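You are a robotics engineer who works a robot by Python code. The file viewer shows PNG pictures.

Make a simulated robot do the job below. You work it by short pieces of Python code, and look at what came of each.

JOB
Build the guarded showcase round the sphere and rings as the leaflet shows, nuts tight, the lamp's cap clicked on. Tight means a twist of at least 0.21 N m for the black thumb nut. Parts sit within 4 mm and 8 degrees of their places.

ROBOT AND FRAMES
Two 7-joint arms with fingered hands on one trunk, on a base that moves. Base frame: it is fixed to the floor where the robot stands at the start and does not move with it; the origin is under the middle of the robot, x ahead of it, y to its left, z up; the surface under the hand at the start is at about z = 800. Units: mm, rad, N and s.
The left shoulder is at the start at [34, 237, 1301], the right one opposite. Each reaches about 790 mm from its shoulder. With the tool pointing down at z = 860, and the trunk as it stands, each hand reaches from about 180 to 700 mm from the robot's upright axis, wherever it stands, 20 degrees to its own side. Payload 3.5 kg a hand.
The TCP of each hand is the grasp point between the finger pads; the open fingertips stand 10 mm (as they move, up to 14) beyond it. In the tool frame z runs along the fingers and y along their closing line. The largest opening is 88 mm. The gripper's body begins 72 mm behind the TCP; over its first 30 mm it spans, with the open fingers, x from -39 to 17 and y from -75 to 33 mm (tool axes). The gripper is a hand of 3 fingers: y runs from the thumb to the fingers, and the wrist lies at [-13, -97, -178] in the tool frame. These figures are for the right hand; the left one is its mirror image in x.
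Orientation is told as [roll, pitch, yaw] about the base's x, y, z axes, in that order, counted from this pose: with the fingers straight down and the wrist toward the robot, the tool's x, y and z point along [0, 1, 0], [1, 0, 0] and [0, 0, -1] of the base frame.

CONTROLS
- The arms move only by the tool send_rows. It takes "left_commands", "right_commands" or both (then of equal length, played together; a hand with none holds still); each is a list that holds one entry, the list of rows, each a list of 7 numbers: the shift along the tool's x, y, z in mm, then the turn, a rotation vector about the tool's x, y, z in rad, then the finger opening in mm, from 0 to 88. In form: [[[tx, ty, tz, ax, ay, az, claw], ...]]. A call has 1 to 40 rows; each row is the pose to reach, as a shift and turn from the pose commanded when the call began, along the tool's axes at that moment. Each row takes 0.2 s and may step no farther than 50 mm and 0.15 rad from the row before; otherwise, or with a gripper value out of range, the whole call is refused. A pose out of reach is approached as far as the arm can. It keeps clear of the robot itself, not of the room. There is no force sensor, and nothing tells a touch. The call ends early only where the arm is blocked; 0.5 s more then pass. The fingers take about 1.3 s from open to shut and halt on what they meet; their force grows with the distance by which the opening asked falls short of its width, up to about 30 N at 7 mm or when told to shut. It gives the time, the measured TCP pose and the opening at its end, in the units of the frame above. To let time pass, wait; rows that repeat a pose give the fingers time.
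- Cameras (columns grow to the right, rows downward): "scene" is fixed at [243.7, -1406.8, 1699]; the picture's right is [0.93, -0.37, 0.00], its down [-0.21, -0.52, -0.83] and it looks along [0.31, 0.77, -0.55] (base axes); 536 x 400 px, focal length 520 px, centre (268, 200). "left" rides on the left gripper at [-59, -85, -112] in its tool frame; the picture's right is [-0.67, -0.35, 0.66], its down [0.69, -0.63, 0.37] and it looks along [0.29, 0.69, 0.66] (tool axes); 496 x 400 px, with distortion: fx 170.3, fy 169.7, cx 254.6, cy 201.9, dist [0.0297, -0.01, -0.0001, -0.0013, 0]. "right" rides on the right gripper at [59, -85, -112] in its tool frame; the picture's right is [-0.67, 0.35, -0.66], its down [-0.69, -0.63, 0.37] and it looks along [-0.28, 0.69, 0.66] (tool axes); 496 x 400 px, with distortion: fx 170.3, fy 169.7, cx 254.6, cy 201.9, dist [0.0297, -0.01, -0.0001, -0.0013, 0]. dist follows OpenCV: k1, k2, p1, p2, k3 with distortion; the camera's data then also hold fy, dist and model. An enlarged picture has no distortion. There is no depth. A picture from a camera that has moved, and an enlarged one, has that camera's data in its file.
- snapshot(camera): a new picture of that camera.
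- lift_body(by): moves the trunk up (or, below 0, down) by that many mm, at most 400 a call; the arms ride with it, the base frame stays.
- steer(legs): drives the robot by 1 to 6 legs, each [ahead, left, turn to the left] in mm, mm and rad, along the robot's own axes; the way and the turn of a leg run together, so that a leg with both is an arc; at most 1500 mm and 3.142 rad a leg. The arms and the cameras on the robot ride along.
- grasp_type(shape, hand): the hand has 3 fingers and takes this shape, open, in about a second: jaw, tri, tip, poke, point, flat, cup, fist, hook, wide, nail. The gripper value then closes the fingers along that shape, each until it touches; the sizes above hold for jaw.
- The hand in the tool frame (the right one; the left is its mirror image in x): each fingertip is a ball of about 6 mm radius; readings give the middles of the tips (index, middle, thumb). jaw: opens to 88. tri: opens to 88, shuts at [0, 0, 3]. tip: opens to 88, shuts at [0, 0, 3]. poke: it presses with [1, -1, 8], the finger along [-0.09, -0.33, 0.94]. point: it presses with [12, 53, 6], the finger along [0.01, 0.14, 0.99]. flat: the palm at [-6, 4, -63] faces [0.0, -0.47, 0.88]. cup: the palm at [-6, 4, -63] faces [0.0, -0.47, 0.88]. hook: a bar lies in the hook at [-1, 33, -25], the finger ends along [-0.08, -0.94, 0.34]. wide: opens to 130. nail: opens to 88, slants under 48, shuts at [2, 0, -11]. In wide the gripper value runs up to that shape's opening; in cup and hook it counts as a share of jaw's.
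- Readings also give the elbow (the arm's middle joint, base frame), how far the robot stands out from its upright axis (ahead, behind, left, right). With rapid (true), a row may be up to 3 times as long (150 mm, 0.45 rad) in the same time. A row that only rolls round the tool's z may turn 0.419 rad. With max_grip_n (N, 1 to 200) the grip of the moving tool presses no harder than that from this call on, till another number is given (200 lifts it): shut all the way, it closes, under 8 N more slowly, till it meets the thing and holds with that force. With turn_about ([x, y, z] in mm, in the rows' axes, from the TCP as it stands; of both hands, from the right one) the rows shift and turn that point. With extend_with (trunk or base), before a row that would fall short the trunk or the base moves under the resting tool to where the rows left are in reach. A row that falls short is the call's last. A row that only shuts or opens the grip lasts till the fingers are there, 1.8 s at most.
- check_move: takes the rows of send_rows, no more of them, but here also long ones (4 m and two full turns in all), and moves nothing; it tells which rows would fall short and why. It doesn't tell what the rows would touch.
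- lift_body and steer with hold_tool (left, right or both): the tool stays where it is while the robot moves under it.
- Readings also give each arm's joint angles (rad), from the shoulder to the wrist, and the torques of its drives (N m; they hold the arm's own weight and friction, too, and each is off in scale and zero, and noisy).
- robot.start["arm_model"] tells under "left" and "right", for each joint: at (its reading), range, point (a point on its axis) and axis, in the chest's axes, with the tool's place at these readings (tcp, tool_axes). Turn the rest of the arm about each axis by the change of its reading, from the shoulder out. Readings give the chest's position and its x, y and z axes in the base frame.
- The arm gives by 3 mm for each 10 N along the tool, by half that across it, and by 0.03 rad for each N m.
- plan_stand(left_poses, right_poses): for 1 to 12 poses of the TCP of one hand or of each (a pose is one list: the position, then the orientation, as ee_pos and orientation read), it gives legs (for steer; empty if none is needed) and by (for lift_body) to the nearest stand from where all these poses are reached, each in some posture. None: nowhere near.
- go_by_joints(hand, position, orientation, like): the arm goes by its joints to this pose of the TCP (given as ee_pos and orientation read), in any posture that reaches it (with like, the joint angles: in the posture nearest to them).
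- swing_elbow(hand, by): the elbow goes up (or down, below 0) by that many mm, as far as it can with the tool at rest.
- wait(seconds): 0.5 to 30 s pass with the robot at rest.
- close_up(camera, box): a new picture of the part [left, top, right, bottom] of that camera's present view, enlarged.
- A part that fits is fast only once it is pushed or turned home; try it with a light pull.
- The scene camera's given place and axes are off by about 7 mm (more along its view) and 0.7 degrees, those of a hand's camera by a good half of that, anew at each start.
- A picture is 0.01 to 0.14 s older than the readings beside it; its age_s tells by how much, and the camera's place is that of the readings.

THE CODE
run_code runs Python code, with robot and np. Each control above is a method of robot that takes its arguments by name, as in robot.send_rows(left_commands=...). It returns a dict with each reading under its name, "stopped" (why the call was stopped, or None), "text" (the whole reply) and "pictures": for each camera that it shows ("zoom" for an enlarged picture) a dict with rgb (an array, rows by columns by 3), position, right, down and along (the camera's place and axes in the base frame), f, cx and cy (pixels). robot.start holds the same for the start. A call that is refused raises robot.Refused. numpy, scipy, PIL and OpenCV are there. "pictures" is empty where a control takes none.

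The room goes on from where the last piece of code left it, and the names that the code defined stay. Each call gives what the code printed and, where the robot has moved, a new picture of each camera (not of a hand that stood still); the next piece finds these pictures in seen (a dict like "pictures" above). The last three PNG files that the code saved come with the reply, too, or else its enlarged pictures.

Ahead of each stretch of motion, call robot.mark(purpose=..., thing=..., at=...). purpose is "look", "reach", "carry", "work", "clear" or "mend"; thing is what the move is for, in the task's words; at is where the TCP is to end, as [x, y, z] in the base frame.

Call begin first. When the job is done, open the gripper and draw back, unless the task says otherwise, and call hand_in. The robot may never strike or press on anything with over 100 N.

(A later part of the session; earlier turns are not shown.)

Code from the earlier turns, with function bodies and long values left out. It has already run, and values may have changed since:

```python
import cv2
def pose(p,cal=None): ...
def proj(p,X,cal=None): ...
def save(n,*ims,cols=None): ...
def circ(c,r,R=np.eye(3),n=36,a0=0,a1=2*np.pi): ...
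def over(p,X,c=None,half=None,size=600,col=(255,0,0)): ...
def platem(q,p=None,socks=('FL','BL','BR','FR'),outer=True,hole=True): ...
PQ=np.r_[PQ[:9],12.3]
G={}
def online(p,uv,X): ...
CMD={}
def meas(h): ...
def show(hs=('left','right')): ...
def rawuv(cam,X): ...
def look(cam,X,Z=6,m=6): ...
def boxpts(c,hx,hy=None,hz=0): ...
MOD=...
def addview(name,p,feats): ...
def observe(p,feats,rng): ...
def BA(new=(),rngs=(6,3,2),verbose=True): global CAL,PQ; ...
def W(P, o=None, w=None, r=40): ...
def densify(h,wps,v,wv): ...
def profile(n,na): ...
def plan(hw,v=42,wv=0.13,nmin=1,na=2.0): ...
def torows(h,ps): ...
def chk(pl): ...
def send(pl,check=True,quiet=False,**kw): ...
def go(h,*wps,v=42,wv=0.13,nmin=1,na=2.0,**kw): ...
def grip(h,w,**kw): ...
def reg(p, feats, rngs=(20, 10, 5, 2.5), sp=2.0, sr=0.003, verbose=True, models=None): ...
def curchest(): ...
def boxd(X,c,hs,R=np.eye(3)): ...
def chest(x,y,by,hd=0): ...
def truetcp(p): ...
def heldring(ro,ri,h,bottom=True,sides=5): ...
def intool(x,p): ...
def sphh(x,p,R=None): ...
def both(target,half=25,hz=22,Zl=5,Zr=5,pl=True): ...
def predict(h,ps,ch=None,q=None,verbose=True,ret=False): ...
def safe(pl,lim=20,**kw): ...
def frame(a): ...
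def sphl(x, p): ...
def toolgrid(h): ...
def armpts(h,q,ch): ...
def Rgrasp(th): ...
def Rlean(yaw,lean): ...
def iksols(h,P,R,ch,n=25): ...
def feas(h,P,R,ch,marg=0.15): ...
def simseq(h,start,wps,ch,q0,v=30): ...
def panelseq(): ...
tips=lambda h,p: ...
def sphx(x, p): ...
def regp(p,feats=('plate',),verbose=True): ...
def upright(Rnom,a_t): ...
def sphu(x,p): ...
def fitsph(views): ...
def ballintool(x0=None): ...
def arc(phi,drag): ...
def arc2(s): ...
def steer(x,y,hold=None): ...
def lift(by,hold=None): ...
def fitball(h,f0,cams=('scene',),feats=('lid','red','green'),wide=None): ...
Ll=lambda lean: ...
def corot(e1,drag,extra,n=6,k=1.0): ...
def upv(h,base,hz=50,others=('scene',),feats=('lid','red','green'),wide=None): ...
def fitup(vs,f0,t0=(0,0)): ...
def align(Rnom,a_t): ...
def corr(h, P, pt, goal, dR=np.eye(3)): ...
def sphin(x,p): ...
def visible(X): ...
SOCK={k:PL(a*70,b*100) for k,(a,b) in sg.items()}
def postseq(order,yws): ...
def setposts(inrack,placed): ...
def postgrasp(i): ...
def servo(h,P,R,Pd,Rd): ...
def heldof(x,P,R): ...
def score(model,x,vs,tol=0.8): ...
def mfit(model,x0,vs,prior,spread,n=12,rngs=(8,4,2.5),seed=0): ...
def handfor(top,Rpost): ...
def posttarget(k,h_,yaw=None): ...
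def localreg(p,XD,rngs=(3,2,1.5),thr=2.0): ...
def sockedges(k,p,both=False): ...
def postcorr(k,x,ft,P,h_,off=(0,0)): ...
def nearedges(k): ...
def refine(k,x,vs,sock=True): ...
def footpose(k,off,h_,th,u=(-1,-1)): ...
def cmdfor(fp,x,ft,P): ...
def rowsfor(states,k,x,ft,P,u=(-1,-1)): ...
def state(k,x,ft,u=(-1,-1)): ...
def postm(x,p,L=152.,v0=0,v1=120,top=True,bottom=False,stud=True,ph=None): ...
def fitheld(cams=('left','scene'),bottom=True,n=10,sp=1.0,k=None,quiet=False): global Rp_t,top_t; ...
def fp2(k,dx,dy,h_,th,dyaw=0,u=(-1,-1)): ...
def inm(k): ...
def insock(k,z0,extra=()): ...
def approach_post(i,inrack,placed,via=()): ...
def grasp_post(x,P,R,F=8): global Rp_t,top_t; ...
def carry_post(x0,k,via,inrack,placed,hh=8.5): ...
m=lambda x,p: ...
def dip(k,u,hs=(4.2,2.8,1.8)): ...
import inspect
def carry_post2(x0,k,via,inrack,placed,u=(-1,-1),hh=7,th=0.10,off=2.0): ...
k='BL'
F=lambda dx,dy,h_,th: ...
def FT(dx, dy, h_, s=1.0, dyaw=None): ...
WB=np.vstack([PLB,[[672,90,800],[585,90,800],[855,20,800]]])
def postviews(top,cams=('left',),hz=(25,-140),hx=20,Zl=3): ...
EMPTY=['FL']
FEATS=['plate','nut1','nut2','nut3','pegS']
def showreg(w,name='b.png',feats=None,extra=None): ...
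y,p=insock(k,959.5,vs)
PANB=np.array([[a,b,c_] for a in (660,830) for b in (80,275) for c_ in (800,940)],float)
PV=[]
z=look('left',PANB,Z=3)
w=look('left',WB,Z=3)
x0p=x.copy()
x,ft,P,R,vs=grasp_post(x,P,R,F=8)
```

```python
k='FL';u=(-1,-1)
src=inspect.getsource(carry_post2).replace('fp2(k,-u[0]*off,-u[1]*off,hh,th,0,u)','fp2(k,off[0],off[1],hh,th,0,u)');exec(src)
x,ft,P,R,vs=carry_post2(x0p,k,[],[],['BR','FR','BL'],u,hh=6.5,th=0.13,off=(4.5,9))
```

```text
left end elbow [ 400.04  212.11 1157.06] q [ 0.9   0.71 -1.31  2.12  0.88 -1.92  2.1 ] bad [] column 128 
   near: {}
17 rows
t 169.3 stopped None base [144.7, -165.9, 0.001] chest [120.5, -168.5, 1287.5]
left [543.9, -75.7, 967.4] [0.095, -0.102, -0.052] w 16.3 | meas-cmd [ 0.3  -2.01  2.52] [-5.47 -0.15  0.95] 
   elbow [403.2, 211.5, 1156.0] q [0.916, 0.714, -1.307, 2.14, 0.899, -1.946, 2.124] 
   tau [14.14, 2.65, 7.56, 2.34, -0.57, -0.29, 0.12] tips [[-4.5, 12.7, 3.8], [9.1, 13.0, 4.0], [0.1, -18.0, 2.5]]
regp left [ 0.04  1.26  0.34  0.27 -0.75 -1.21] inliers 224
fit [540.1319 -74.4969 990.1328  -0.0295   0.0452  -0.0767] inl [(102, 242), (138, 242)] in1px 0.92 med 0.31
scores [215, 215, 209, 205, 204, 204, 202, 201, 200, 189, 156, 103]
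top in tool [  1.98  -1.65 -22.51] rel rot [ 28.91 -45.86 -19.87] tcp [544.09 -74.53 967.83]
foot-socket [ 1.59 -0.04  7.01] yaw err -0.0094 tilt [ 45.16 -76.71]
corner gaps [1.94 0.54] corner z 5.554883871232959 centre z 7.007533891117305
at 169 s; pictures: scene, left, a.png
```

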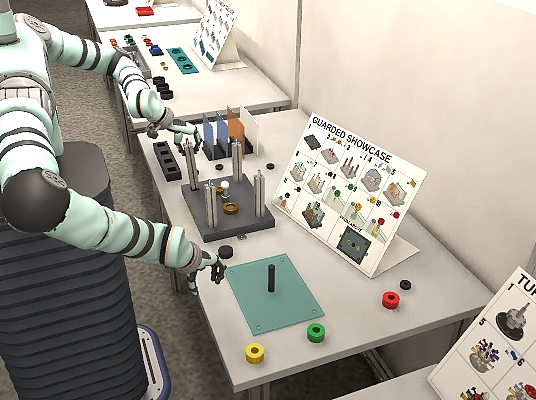

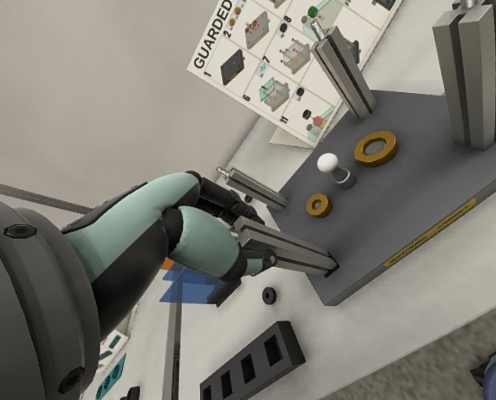

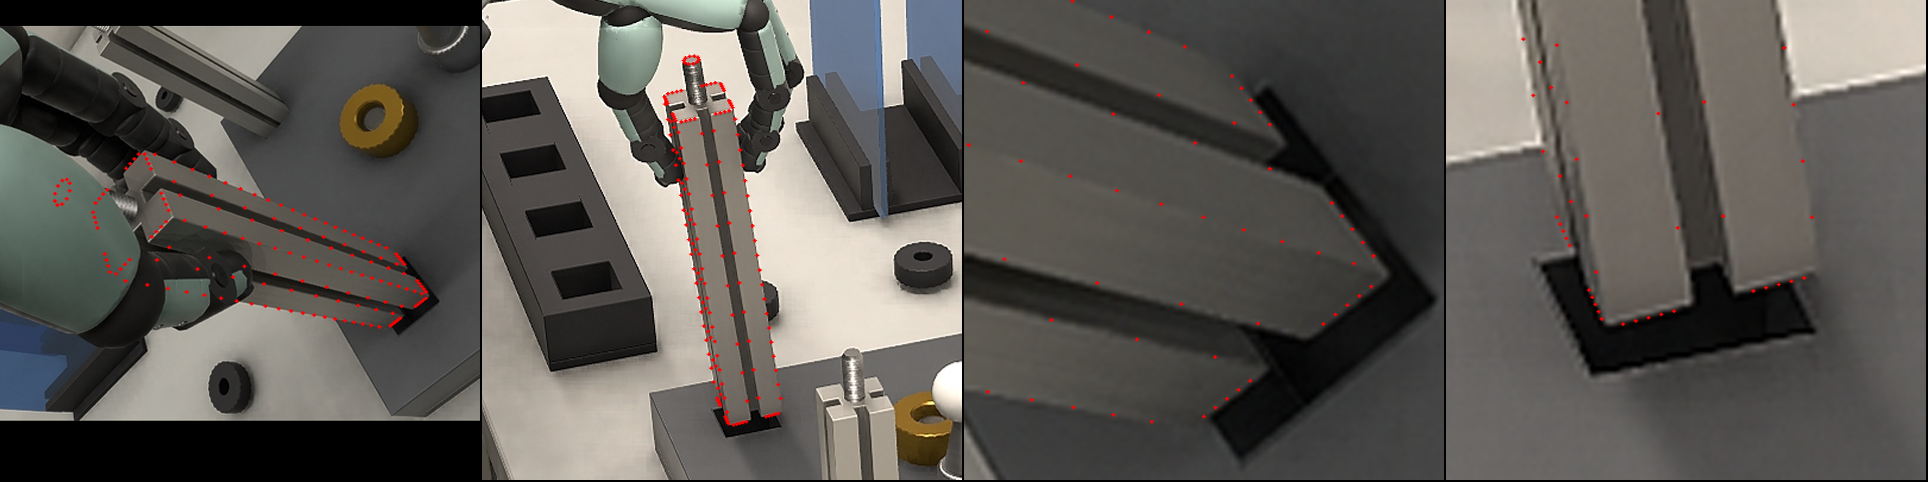

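```python
F=lambda dx,dy,h_,th:cmdfor(fp2(k,dx,dy,h_,th,0,u),x,ft,P)
pl=plan({'left':[W(*F(2.0,3.6,4.2,0.115),0,1.2),W(*F(1.9,4.6,1.0,0.115))]},v=4.2,wv=0.03,na=1.2)
safe(pl);x,ft,P,R,vs=fitheld(k=k,sp=1.2,n=12);state(k,x,ft,u)
```

```text
left end elbow [ 403.29  205.65 1151.39] q [ 0.91  0.69 -1.33  2.11  0.89 -1.98  2.13] bad [] column 124 
   near: {}
3 rows
t 170.7 stopped None base [144.7, -165.9, 0.001] chest [120.7, -169.0, 1287.5]
left [543.9, -74.4, 959.4] [0.133, -0.112, -0.049] w 16.3 | meas-cmd [ 0.69 -0.82  0.89] [-1.93 -5.21 -2.64] 
   elbow [403.3, 206.0, 1149.3] q [0.908, 0.691, -1.325, 2.122, 0.888, -1.991, 2.138] 
   tau [13.58, 3.11, 7.2, 2.59, -0.53, -0.31, 0.1] tips [[-4.5, 12.7, 3.8], [9.1, 13.0, 4.0], [0.1, -18.0, 2.5]]
regp left [ 0.07  0.22 -0.68 -0.44  0.19 -1.37] inliers 229
fit [538.6563 -74.5863 982.7857  -0.0253   0.0751  -0.0912] inl [(104, 242), (136, 242)] in1px 0.95 med 0.28
scores [227, 225, 224, 221, 219, 219, 218, 217, 217, 214, 212, 181]
top in tool [  2.75  -2.65 -24.41] rel rot [ 24.79 -52.76 -18.99] tcp [544.04 -74.36 958.67]
foot-socket [2.32 4.46 0.12] yaw err -0.0052 tilt [ 75.13 -91.19]
corner gaps [2.66 5.04] corner z -1.8469255892759973 centre z 0.12356361784702585
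at 171 s; pictures: scene, left, a.png
```

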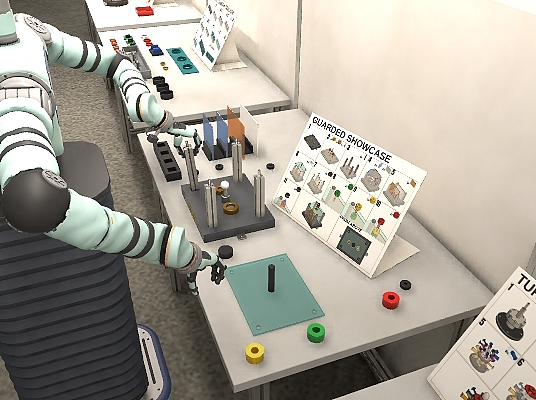

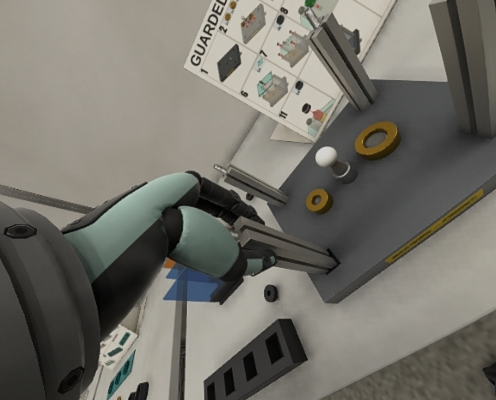

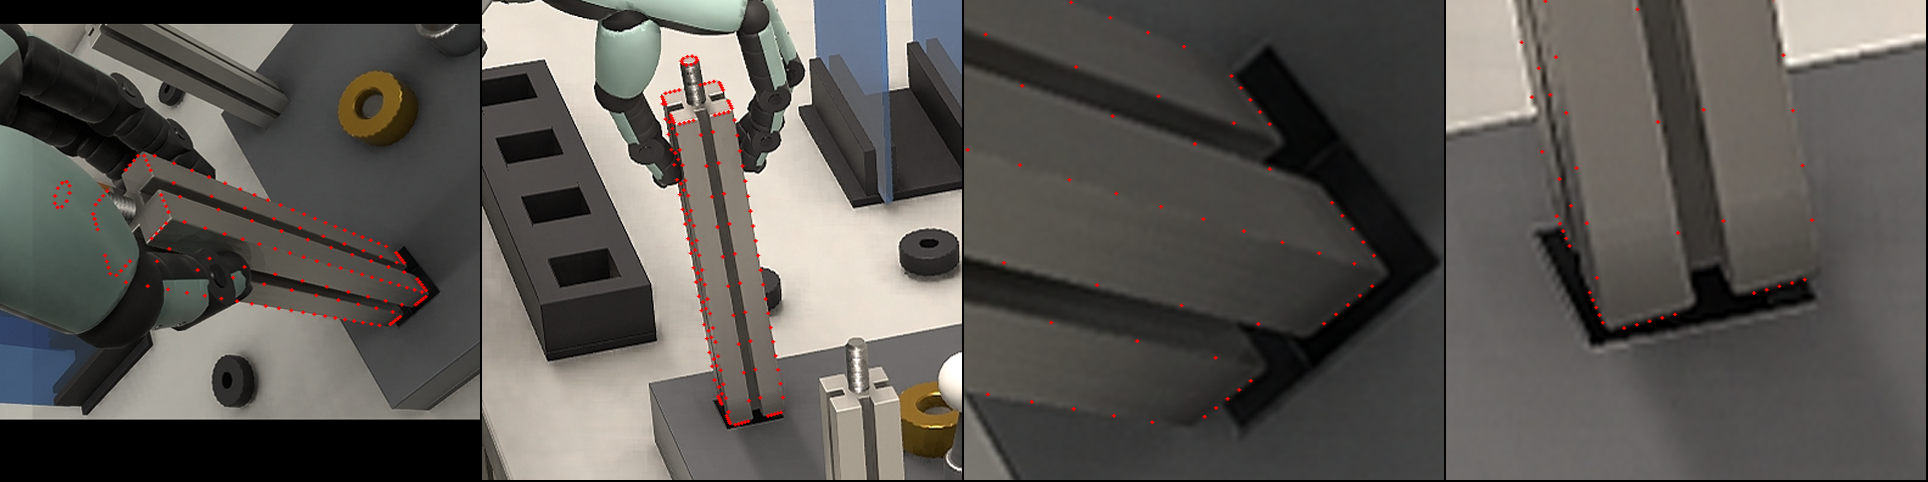

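```python
pl=plan({'left':[W(*FT(1.8,3.4,1.4),0,0.4),W(*FT(-0.8,-1.2,1.3))]},v=2.6,wv=0.045,na=1.0)
safe(pl);x,ft,P,R,vs=fitheld(k=k,sp=1.2,n=12);state(k,x,ft,u)
```

```text
left end elbow [ 404.03  200.26 1147.86] q [ 0.91  0.67 -1.32  2.11  0.9  -2.02  2.15] bad [] column 122 
   near: {}
4 rows
t 171.8 stopped None base [144.7, -165.9, 0.001] chest [120.6, -169.0, 1287.4]
left [541.8, -80.6, 961.5] [0.134, -0.11, -0.041] w 11.8 | meas-cmd [ 1.73 -1.4   1.81] [-0.35 -2.88  0.35] 
   elbow [406.2, 201.1, 1148.7] q [0.918, 0.67, -1.33, 2.119, 0.915, -2.03, 2.173] 
   tau [14.91, 2.07, 7.52, 2.53, -0.45, -0.3, 0.09] tips [[-4.7, 12.4, 3.1], [8.6, 10.6, 3.9], [-1.2, -16.1, 3.8]]
regp left [-0.41  0.93 -0.18 -1.08  0.12 -0.65] inliers 208
fit [533.9928 -80.7416 982.8978   0.0506   0.0908  -0.1128] inl [(111, 242), (146, 242)] in1px 0.94 med 0.22
scores [234, 232, 232, 231, 231, 231, 230, 230, 229, 228, 226, 102]
top in tool [  1.76  -4.97 -22.31] rel rot [  2.25 -37.65 -86.84] tcp [541.42 -79.83 961.23]
foot-socket [0.96 0.69 0.77] yaw err 0.0707 tilt [  90.79 -112.85]
corner gaps [2.35 0.41] corner z -1.6150792123032713 centre z 0.7733330153879479
at 172 s; pictures: scene, left, a.png
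```

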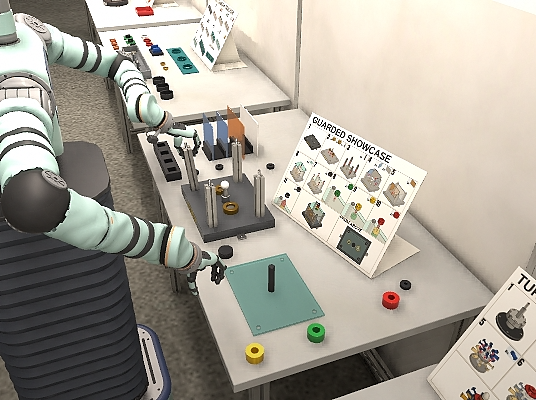

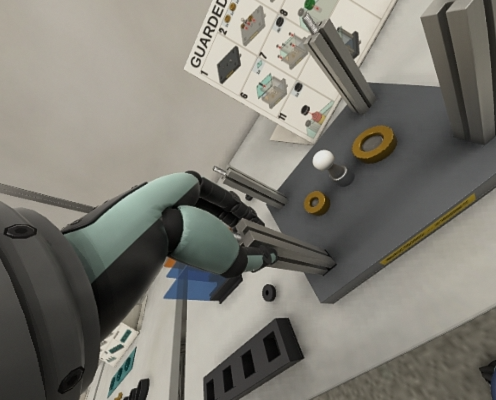

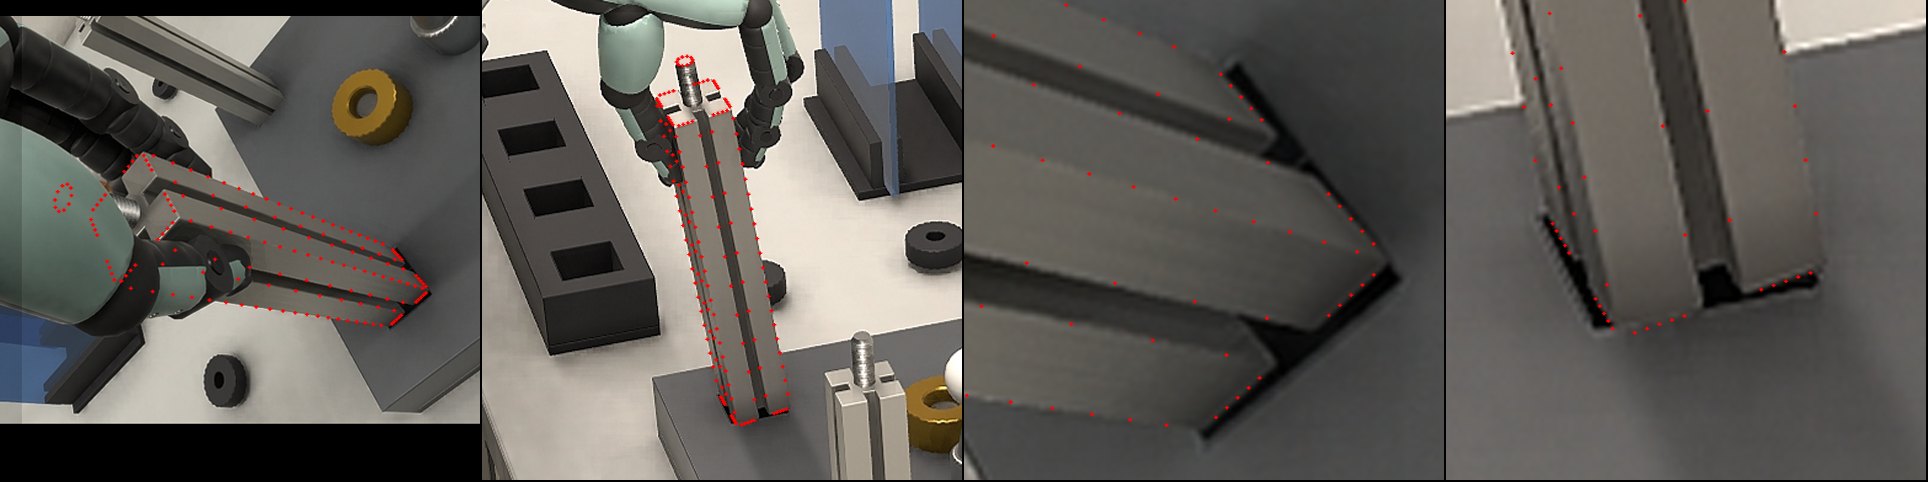

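```python
pl=plan({'left':[W(*FT(-0.9,-0.5,1.0,0.95))]},v=2.6,wv=0.035,na=1.0)
safe(pl);x,ft,P,R,vs=fitheld(k=k,sp=1.2,n=12);state(k,x,ft,u)
```

```text
left end elbow [ 407.02  206.11 1158.29] q [ 0.94  0.7  -1.35  2.13  0.88 -1.93  2.08] bad [] column 124 
   near: {}
3 rows
t 172.6 stopped None base [144.7, -165.9, 0.001] chest [120.7, -168.9, 1287.4]
left [540.3, -81.1, 960.7] [0.14, -0.1, -0.112] w 11.7 | meas-cmd [ 1.45 -0.98  0.71] [ 2.86 -5.33 -0.05] 
   elbow [408.6, 207.9, 1158.7] q [0.932, 0.698, -1.347, 2.133, 0.883, -1.943, 2.089] 
   tau [14.65, 3.19, 7.04, 2.46, -0.56, -0.2, 0.12] tips [[-3.5, 11.7, 2.7], [10.0, 9.6, 2.6], [-0.3, -16.1, 3.1]]
regp left [-0.47  0.49 -0.84  0.58 -0.43 -0.23] inliers 200
fit [532.265  -80.9    981.5703  -0.0053   0.0955  -0.1154] inl [(110, 242), (131, 242)] in1px 0.86 med 0.31
scores [201, 200, 199, 199, 198, 196, 196, 195, 195, 194, 194, 192]
top in tool [  1.96  -5.33 -22.22] rel rot [  -2.3   -33.14 -101.89] tcp [539.89 -80.58 959.94]
foot-socket [-0.38  1.25 -0.44] yaw err 0.0148 tilt [  95.53 -115.39]
corner gaps [0.31 1.59] corner z -2.9334170929640773 centre z -0.44215117550118066
at 173 s; pictures: scene, left, a.png
```

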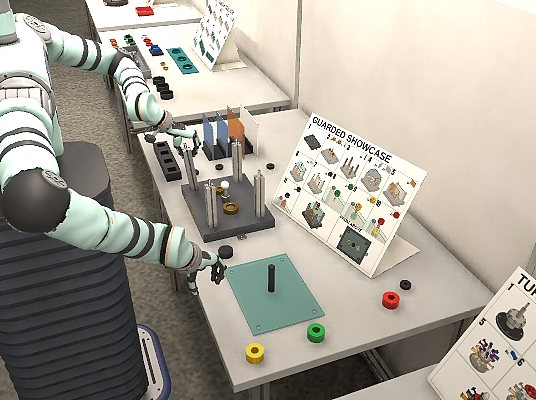

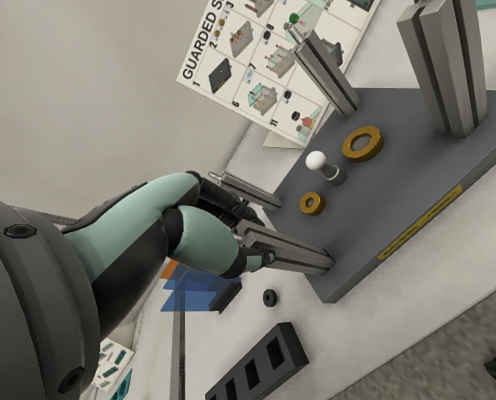

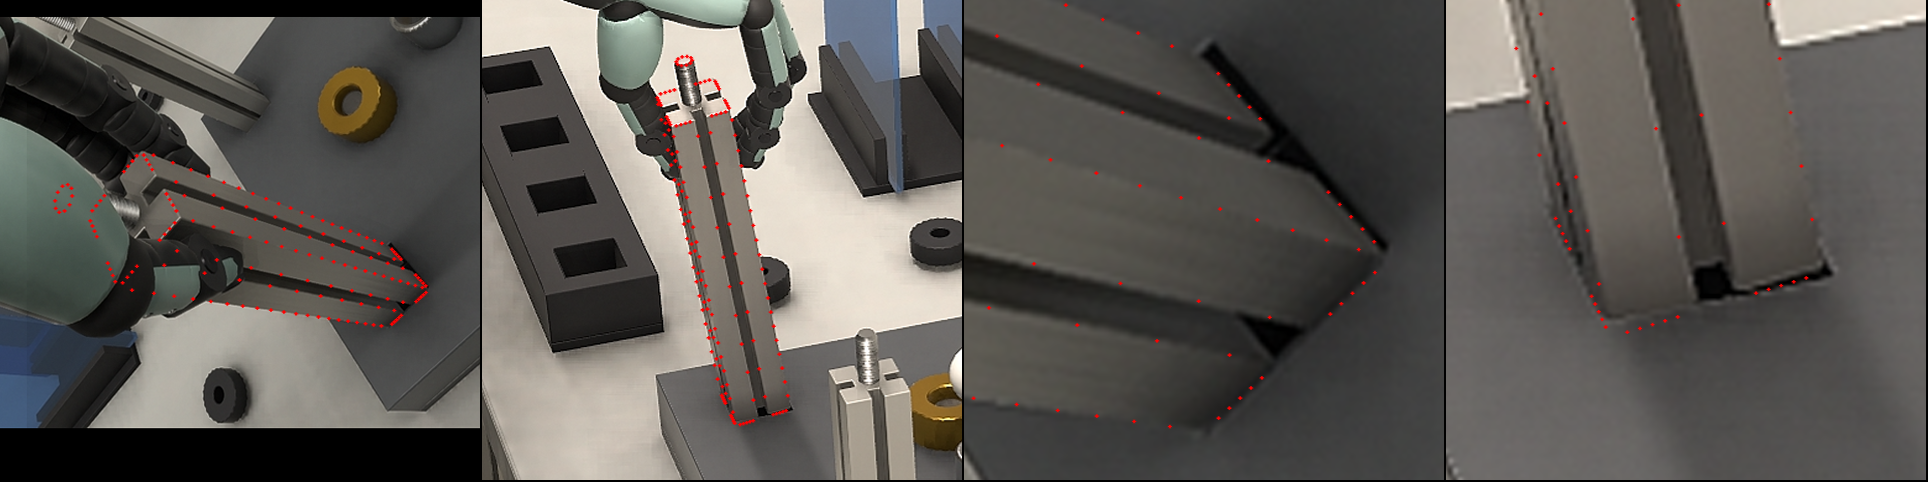

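```python
pl=plan({'left':[W(*FT(-0.4,0.6,0.9,0.97,-0.01),0,0.3),W(*FT(-0.5,-1.4,0.7,0.93,-0.022),0,0.4),W(*FT(-0.4,-1.2,-1.6,0.88,-0.02))]},v=1.9,wv=0.035,na=1.0)
safe(pl);x,ft,P,R,vs=fitheld(k=k,sp=1.2,n=12);state(k,x,ft,u)
```

```text
left end elbow [ 407.31  208.45 1160.84] q [ 0.94  0.71 -1.35  2.12  0.88 -1.88  2.04] bad [] column 126 
   near: {}
4 rows
t 173.7 stopped None base [144.7, -165.9, 0.001] chest [120.8, -168.9, 1287.4]
left [542.3, -81.9, 960.6] [0.129, -0.079, -0.133] w 11.7 | meas-cmd [ 1.73 -0.73  1.5 ] [ 3.79  1.13 -2.28] 
   elbow [409.1, 211.6, 1159.3] q [0.941, 0.709, -1.344, 2.128, 0.892, -1.892, 2.046] 
   tau [13.65, 2.54, 7.1, 2.31, -0.4, -0.29, 0.19] tips [[-3.5, 11.7, 2.7], [10.0, 9.6, 2.6], [-0.3, -16.1, 3.1]]
regp left [-0.15 -0.12  0.16  0.85 -1.97 -0.59] inliers 184
fit [533.5648 -81.9799 981.9754  -0.0317   0.0933  -0.108 ] inl [(98, 242), (134, 242)] in1px 0.85 med 0.32
scores [190, 190, 190, 190, 189, 188, 187, 185, 185, 181, 180, 178]
top in tool [  1.66  -7.01 -21.56] rel rot [-12.9  -24.02 -98.51] tcp [542.37 -82.   961.02]
foot-socket [-0.2  -0.16 -0.19] yaw err -0.0116 tilt [  93.34 -108.02]
corner gaps [0.19 0.49] corner z -2.5771174544184983 centre z -0.19472110767708273
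at 174 s; pictures: scene, a.png
```

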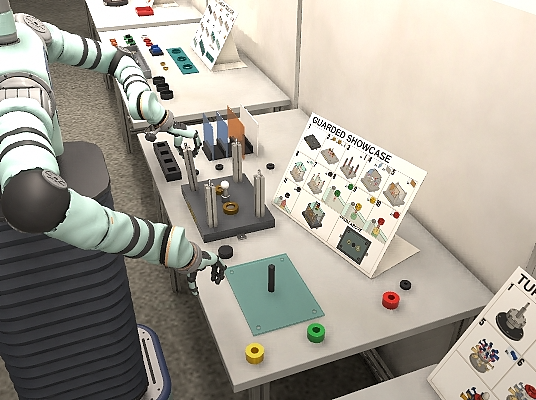

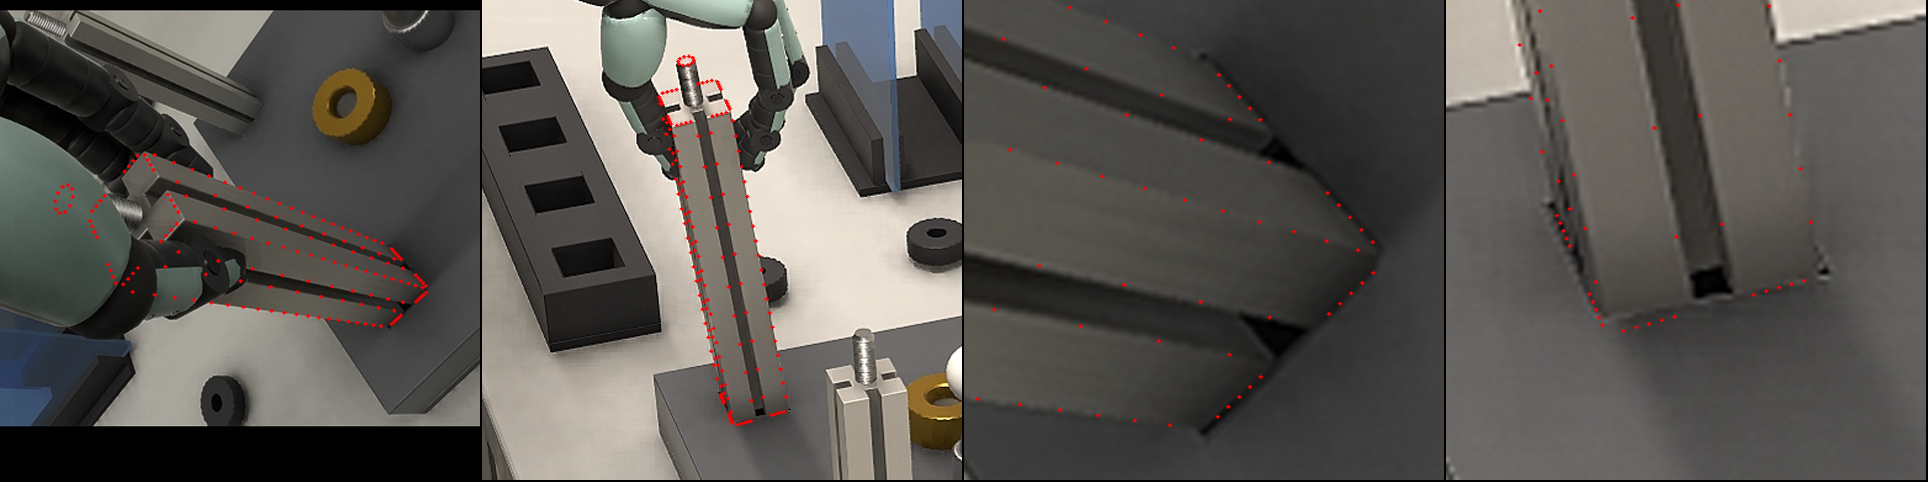

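```python
pl=plan({'left':[W(*FT(-0.1,-0.1,-2.6,0.7,0),0,1),W(*FT(0,0,-4.6,0.35),0,1),W(*FT(0,0,-8,0.05),0,1),W(*FT(0,0,-13,0))]},v=5,wv=0.04,na=1.2)
safe(pl)
vs=postviews([*SOCK[k][:2],970],('left',));P,R=truetcp(vs[0])
y,p=insock(k,970.7,vs);print(y,P)
save('a.png',*[over(q,visible(inm(k)(y,q)[0]),size=600) for q in (p,vs[0])])
```

```text
left end elbow [ 400.64  228.45 1171.9 ] q [ 0.93  0.79 -1.31  2.05  0.91 -1.62  1.91] bad [] column 133 
   near: {}
6 rows
t 175.2 stopped None base [144.7, -165.9, 0.001] chest [120.8, -168.9, 1287.4]
left [556.6, -69.0, 948.4] [0.016, 0.012, -0.117] w 11.7 | meas-cmd [ 1.56 -0.37  1.28] [-3.21 -2.27 -1.69] 
   elbow [399.9, 228.7, 1171.8] q [0.929, 0.792, -1.297, 2.059, 0.911, -1.621, 1.904] 
   tau [14.4, 3.64, 8.31, 2.62, -0.48, -0.09, 0.14] tips [[-3.5, 11.7, 2.7], [10.0, 9.6, 2.6], [-0.3, -16.1, 3.1]]
regp left [-0.05  0.46 -0.91  0.43 -2.05  1.45] inliers 170
fit [969.0197  -0.0293  -0.0116   0.0049] inl [(120, 202), (84, 202)] in1px 0.91 med 0.25
scores [179, 174, 168, 157, 157, 156, 154, 152]
[969.02  -0.03  -0.01   0.  ] [556.71 -68.36 947.7 ]
at 175 s; pictures: scene, left, a.png
```

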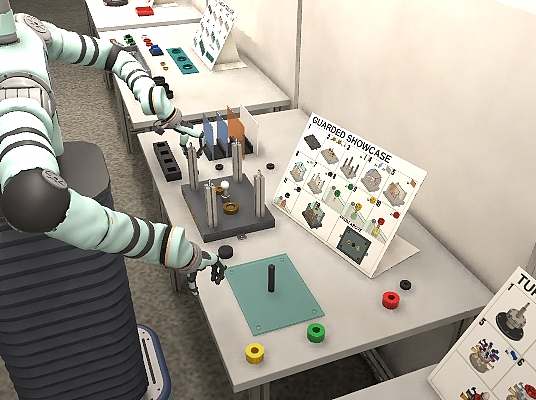

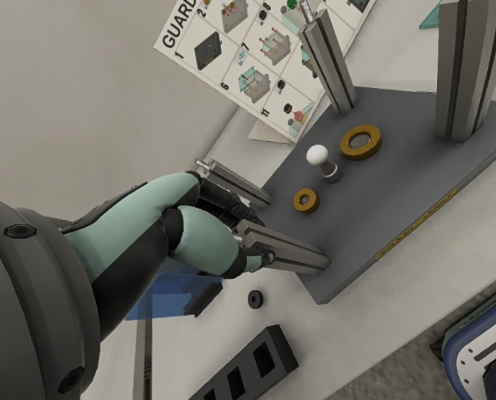

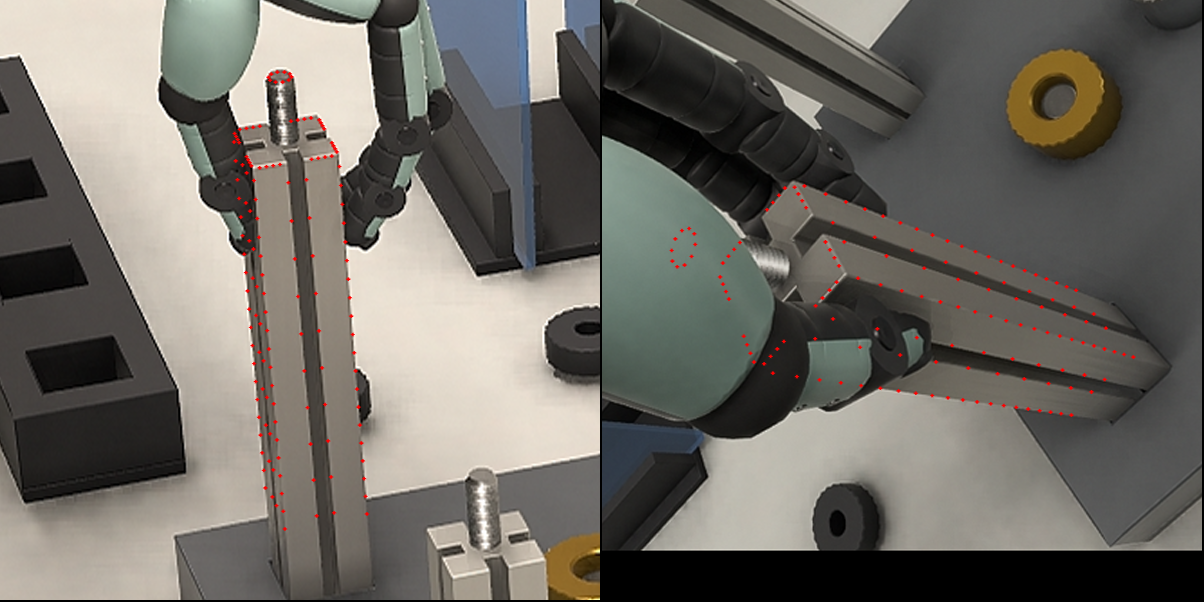

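```python
c,Rc_,_=CMD['left']
go('left',W(c+[-0.4,-0.8,-12],Rc_),v=6,na=1.2)
y,p=insock(k,959.5);print(y)
if y[0]<961.5:
    c,Rc_,_=CMD['left'];robot.mark(purpose='clear',thing='post',at=[float(c[0]),float(c[1]),1003.])
    send({'left':[(c+[-2,0,1.5],Rc_,30),(c+[-3,0,3],Rc_,50)]})
    EMPTY.clear()
    vs=postviews([*SOCK[k][:2],960],('left',))
    y,p=insock(k,959.5,vs);print(y)
    save('a.png',*[over(q,visible(inm(k)(y,q)[0]),size=600) for q in (p,vs[0])])
```

```text
3 rows
t 176.1 stopped None base [144.7, -165.9, 0.001] chest [120.4, -168.9, 1287.5]
left [556.4, -70.5, 937.7] [0.019, 0.012, -0.117] w 11.7 | meas-cmd [ 1.76 -1.07  2.58] [-0.23 -2.61 -1.73] 
   elbow [403.5, 228.4, 1168.5] q [0.929, 0.782, -1.326, 2.037, 0.881, -1.593, 1.909] 
   tau [13.03, 3.07, 6.62, 1.83, -0.33, 0.16, 0.1] tips [[-3.5, 11.7, 2.7], [10.0, 9.6, 2.6], [1.6, -15.8, 3.4]]
fit [960.682   -0.031    0.0151  -0.0021] inl [(126, 202)] in1px 0.94 med 0.13
scores [114, 113, 113, 111, 86, 85, 82, 81]
[960.68  -0.03   0.02  -0.  ]
2 rows
t 177.0 stopped None base [144.7, -165.9, 0.001] chest [121.9, -168.2, 1288.8]
left [554.6, -69.0, 939.1] [0.019, 0.01, -0.117] w 17.5 | meas-cmd [2.96 0.43 0.98] [-0.47 -4.6  -1.73] 
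   elbow [399.2, 230.0, 1169.3] q [0.925, 0.784, -1.326, 2.051, 0.88, -1.606, 1.92] 
   tau [14.35, 3.21, 7.43, 3.67, -0.27, 0.04, 0.21] tips [[-4.1, 14.4, 3.3], [9.4, 13.4, 3.0], [0.3, -17.5, 2.3]]
regp left [-1.51 -1.38 -0.96  1.1  -3.22  0.02] inliers 142
fit [961.2637  -0.017    0.0203  -0.003 ] inl [(137, 202), (58, 202)] in1px 0.84 med 0.17
scores [157, 156, 155, 152, 125, 120, 117, 116]
[961.26  -0.02   0.02  -0.  ]
at 178 s; pictures: scene, left, a.png
```

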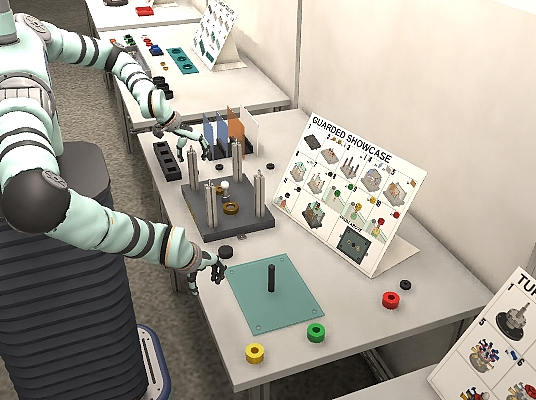

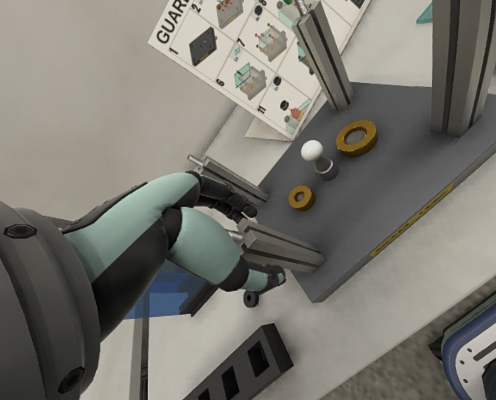

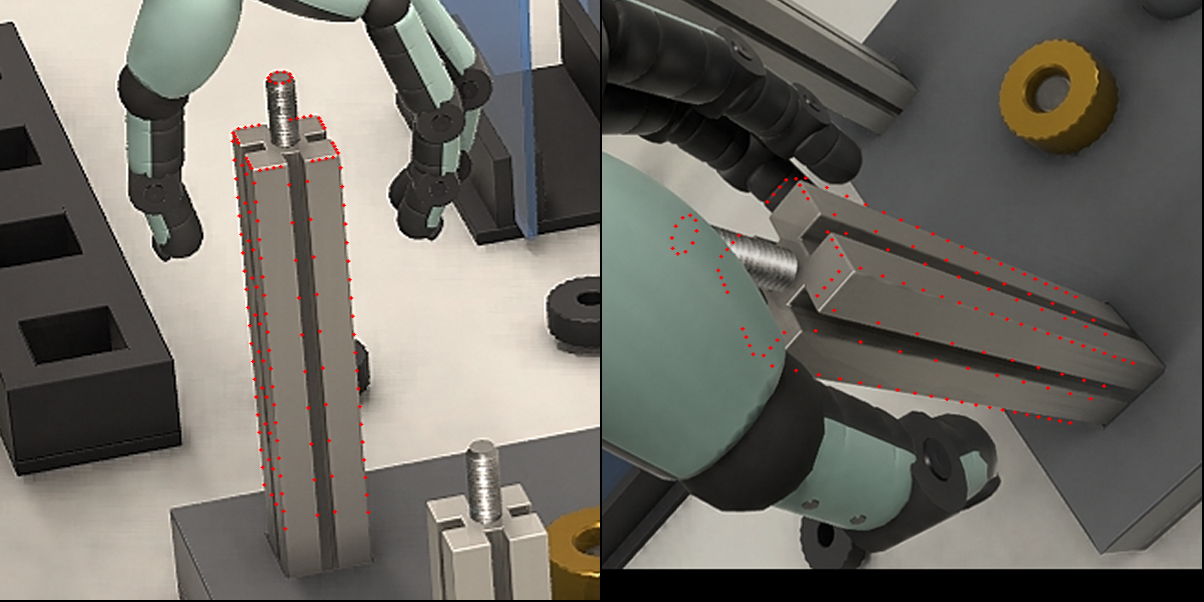

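```python
PT={}
ims=[]
for kk in ('FL','BL','BR','FR'):
    p=look('scene',np.vstack([boxpts(SOCK[kk],22),boxpts(SOCK[kk]+[0,0,154],22)]))
    y=mfit(lambda x,p:postm(x,p,v1=118),[*SOCK[kk][:2],959.5,PQ[3],0,0],[p],[0.3,0.3,3,.02,.002,.002],np.array([.2,.2,1.5,.01,0,0]),n=5,rngs=(5,3,2))
    print(kk,y[:3]-np.r_[SOCK[kk][:2],0],y[3]-PQ[3],y[4:]*1e3);PT[kk]=y
    ims.append(over(p,visible(postm(y,p,v1=118)[0]),size=480))
save('a.png',*ims)
showreg(vs[0]['wide'])
```

```text
fit [550.5537 -67.4566 959.6965  -0.0172   0.0102  -0.0002] inl [(138, 202)] in1px 0.96 med 0.10
scores [132, 131, 129, 128, 126]
FL [  0.24   0.07 959.7 ] 0.0029186729262282267 [10.22 -0.2 ]
fit [690.407  -70.4413 959.8169  -0.0229   0.0015  -0.0001] inl [(130, 202)] in1px 0.99 med 0.16
scores [133, 132, 131, 130, 98]
BL [  0.12  -0.1  959.82] -0.0028030230206329 [ 1.46 -0.05]
fit [ 686.2646 -270.2822  959.6805   -0.022     0.0023   -0.0009] inl [(129, 202)] in1px 0.96 med 0.18
scores [130, 128, 128, 126, 124]
BR [ -0.     0.01 959.68] -0.00185092443641649 [ 2.28 -0.94]
fit [ 546.3287 -267.4755  959.699    -0.0178    0.0017    0.0003] inl [(129, 202)] in1px 0.99 med 0.14
scores [131, 130, 130, 129, 96]
FR [  0.03   0.01 959.7 ] 0.0022704857410696146 [1.67 0.29]
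at 178 s; pictures: a.png, b.png
```

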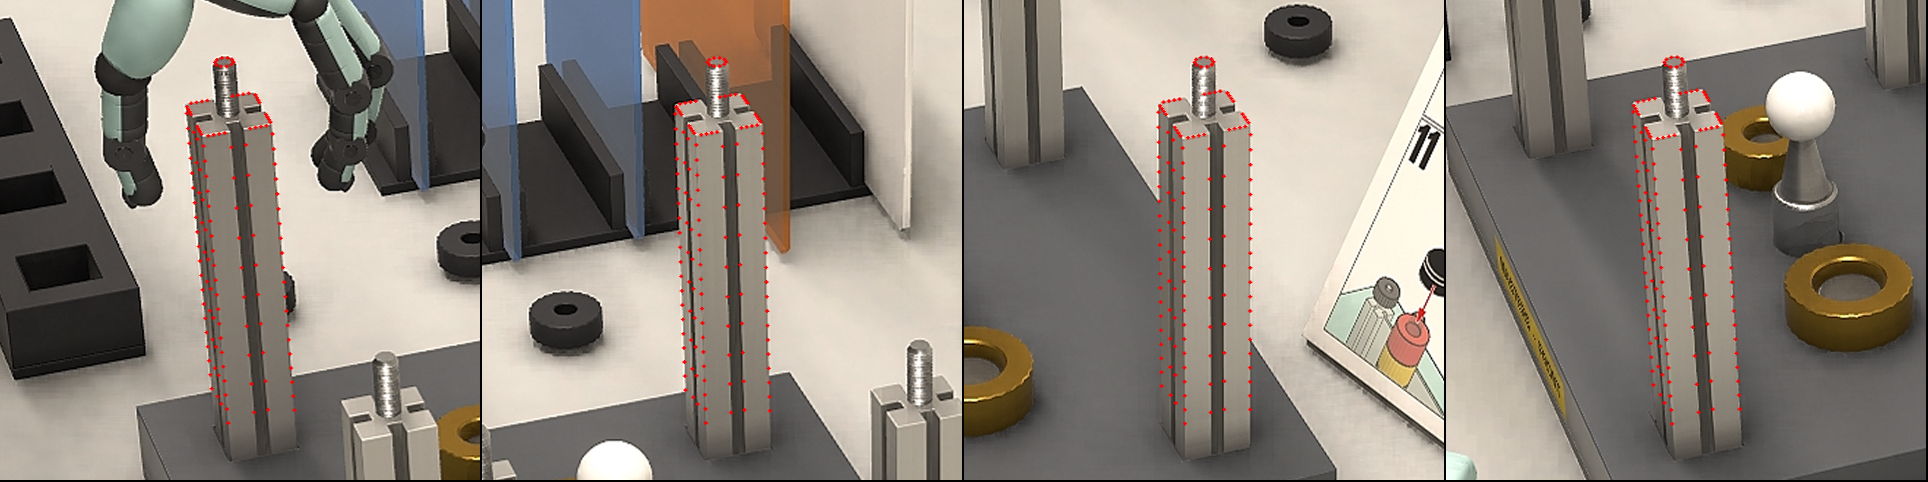

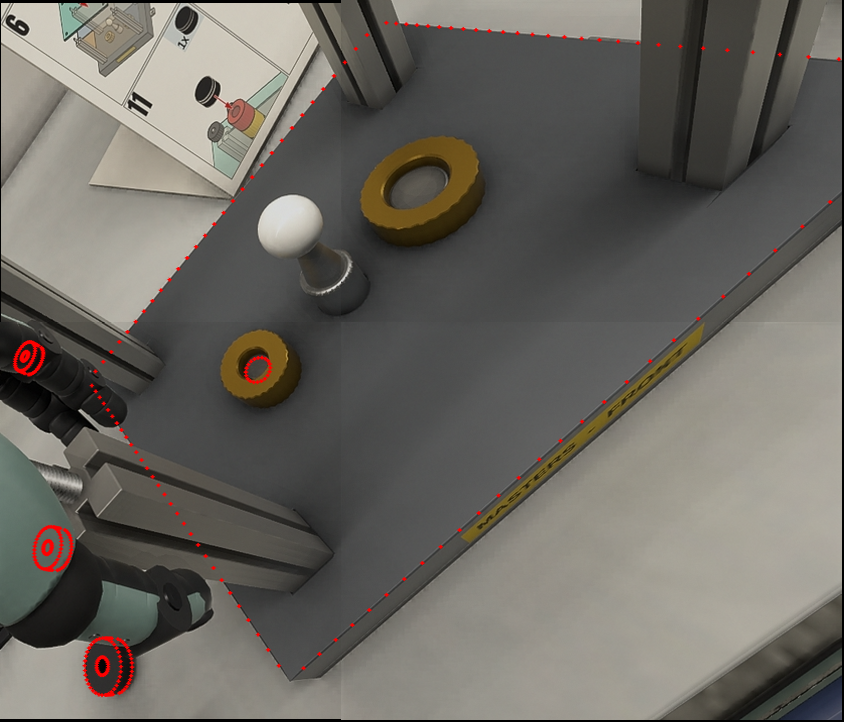

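```python
p=look('scene',PANB,Z=6);SP=p
save('a.png',cv2.resize(p['rgb'],None,fx=2,fy=2,interpolation=cv2.INTER_CUBIC))
save('b.png',cv2.resize(PV[0]['rgb'],None,fx=2,fy=2,interpolation=cv2.INTER_CUBIC))
LB=np.array([[757,-188,800],[864,-595,800],[900,-151,1063],[1008,-557,1062]],float)
p=look('scene',LB,Z=6);save('c.png',cv2.resize(p['rgb'],None,fx=1.5,fy=1.5,interpolation=cv2.INTER_CUBIC))
```

```text
at 178 s; pictures: a.png, b.png, c.png
```

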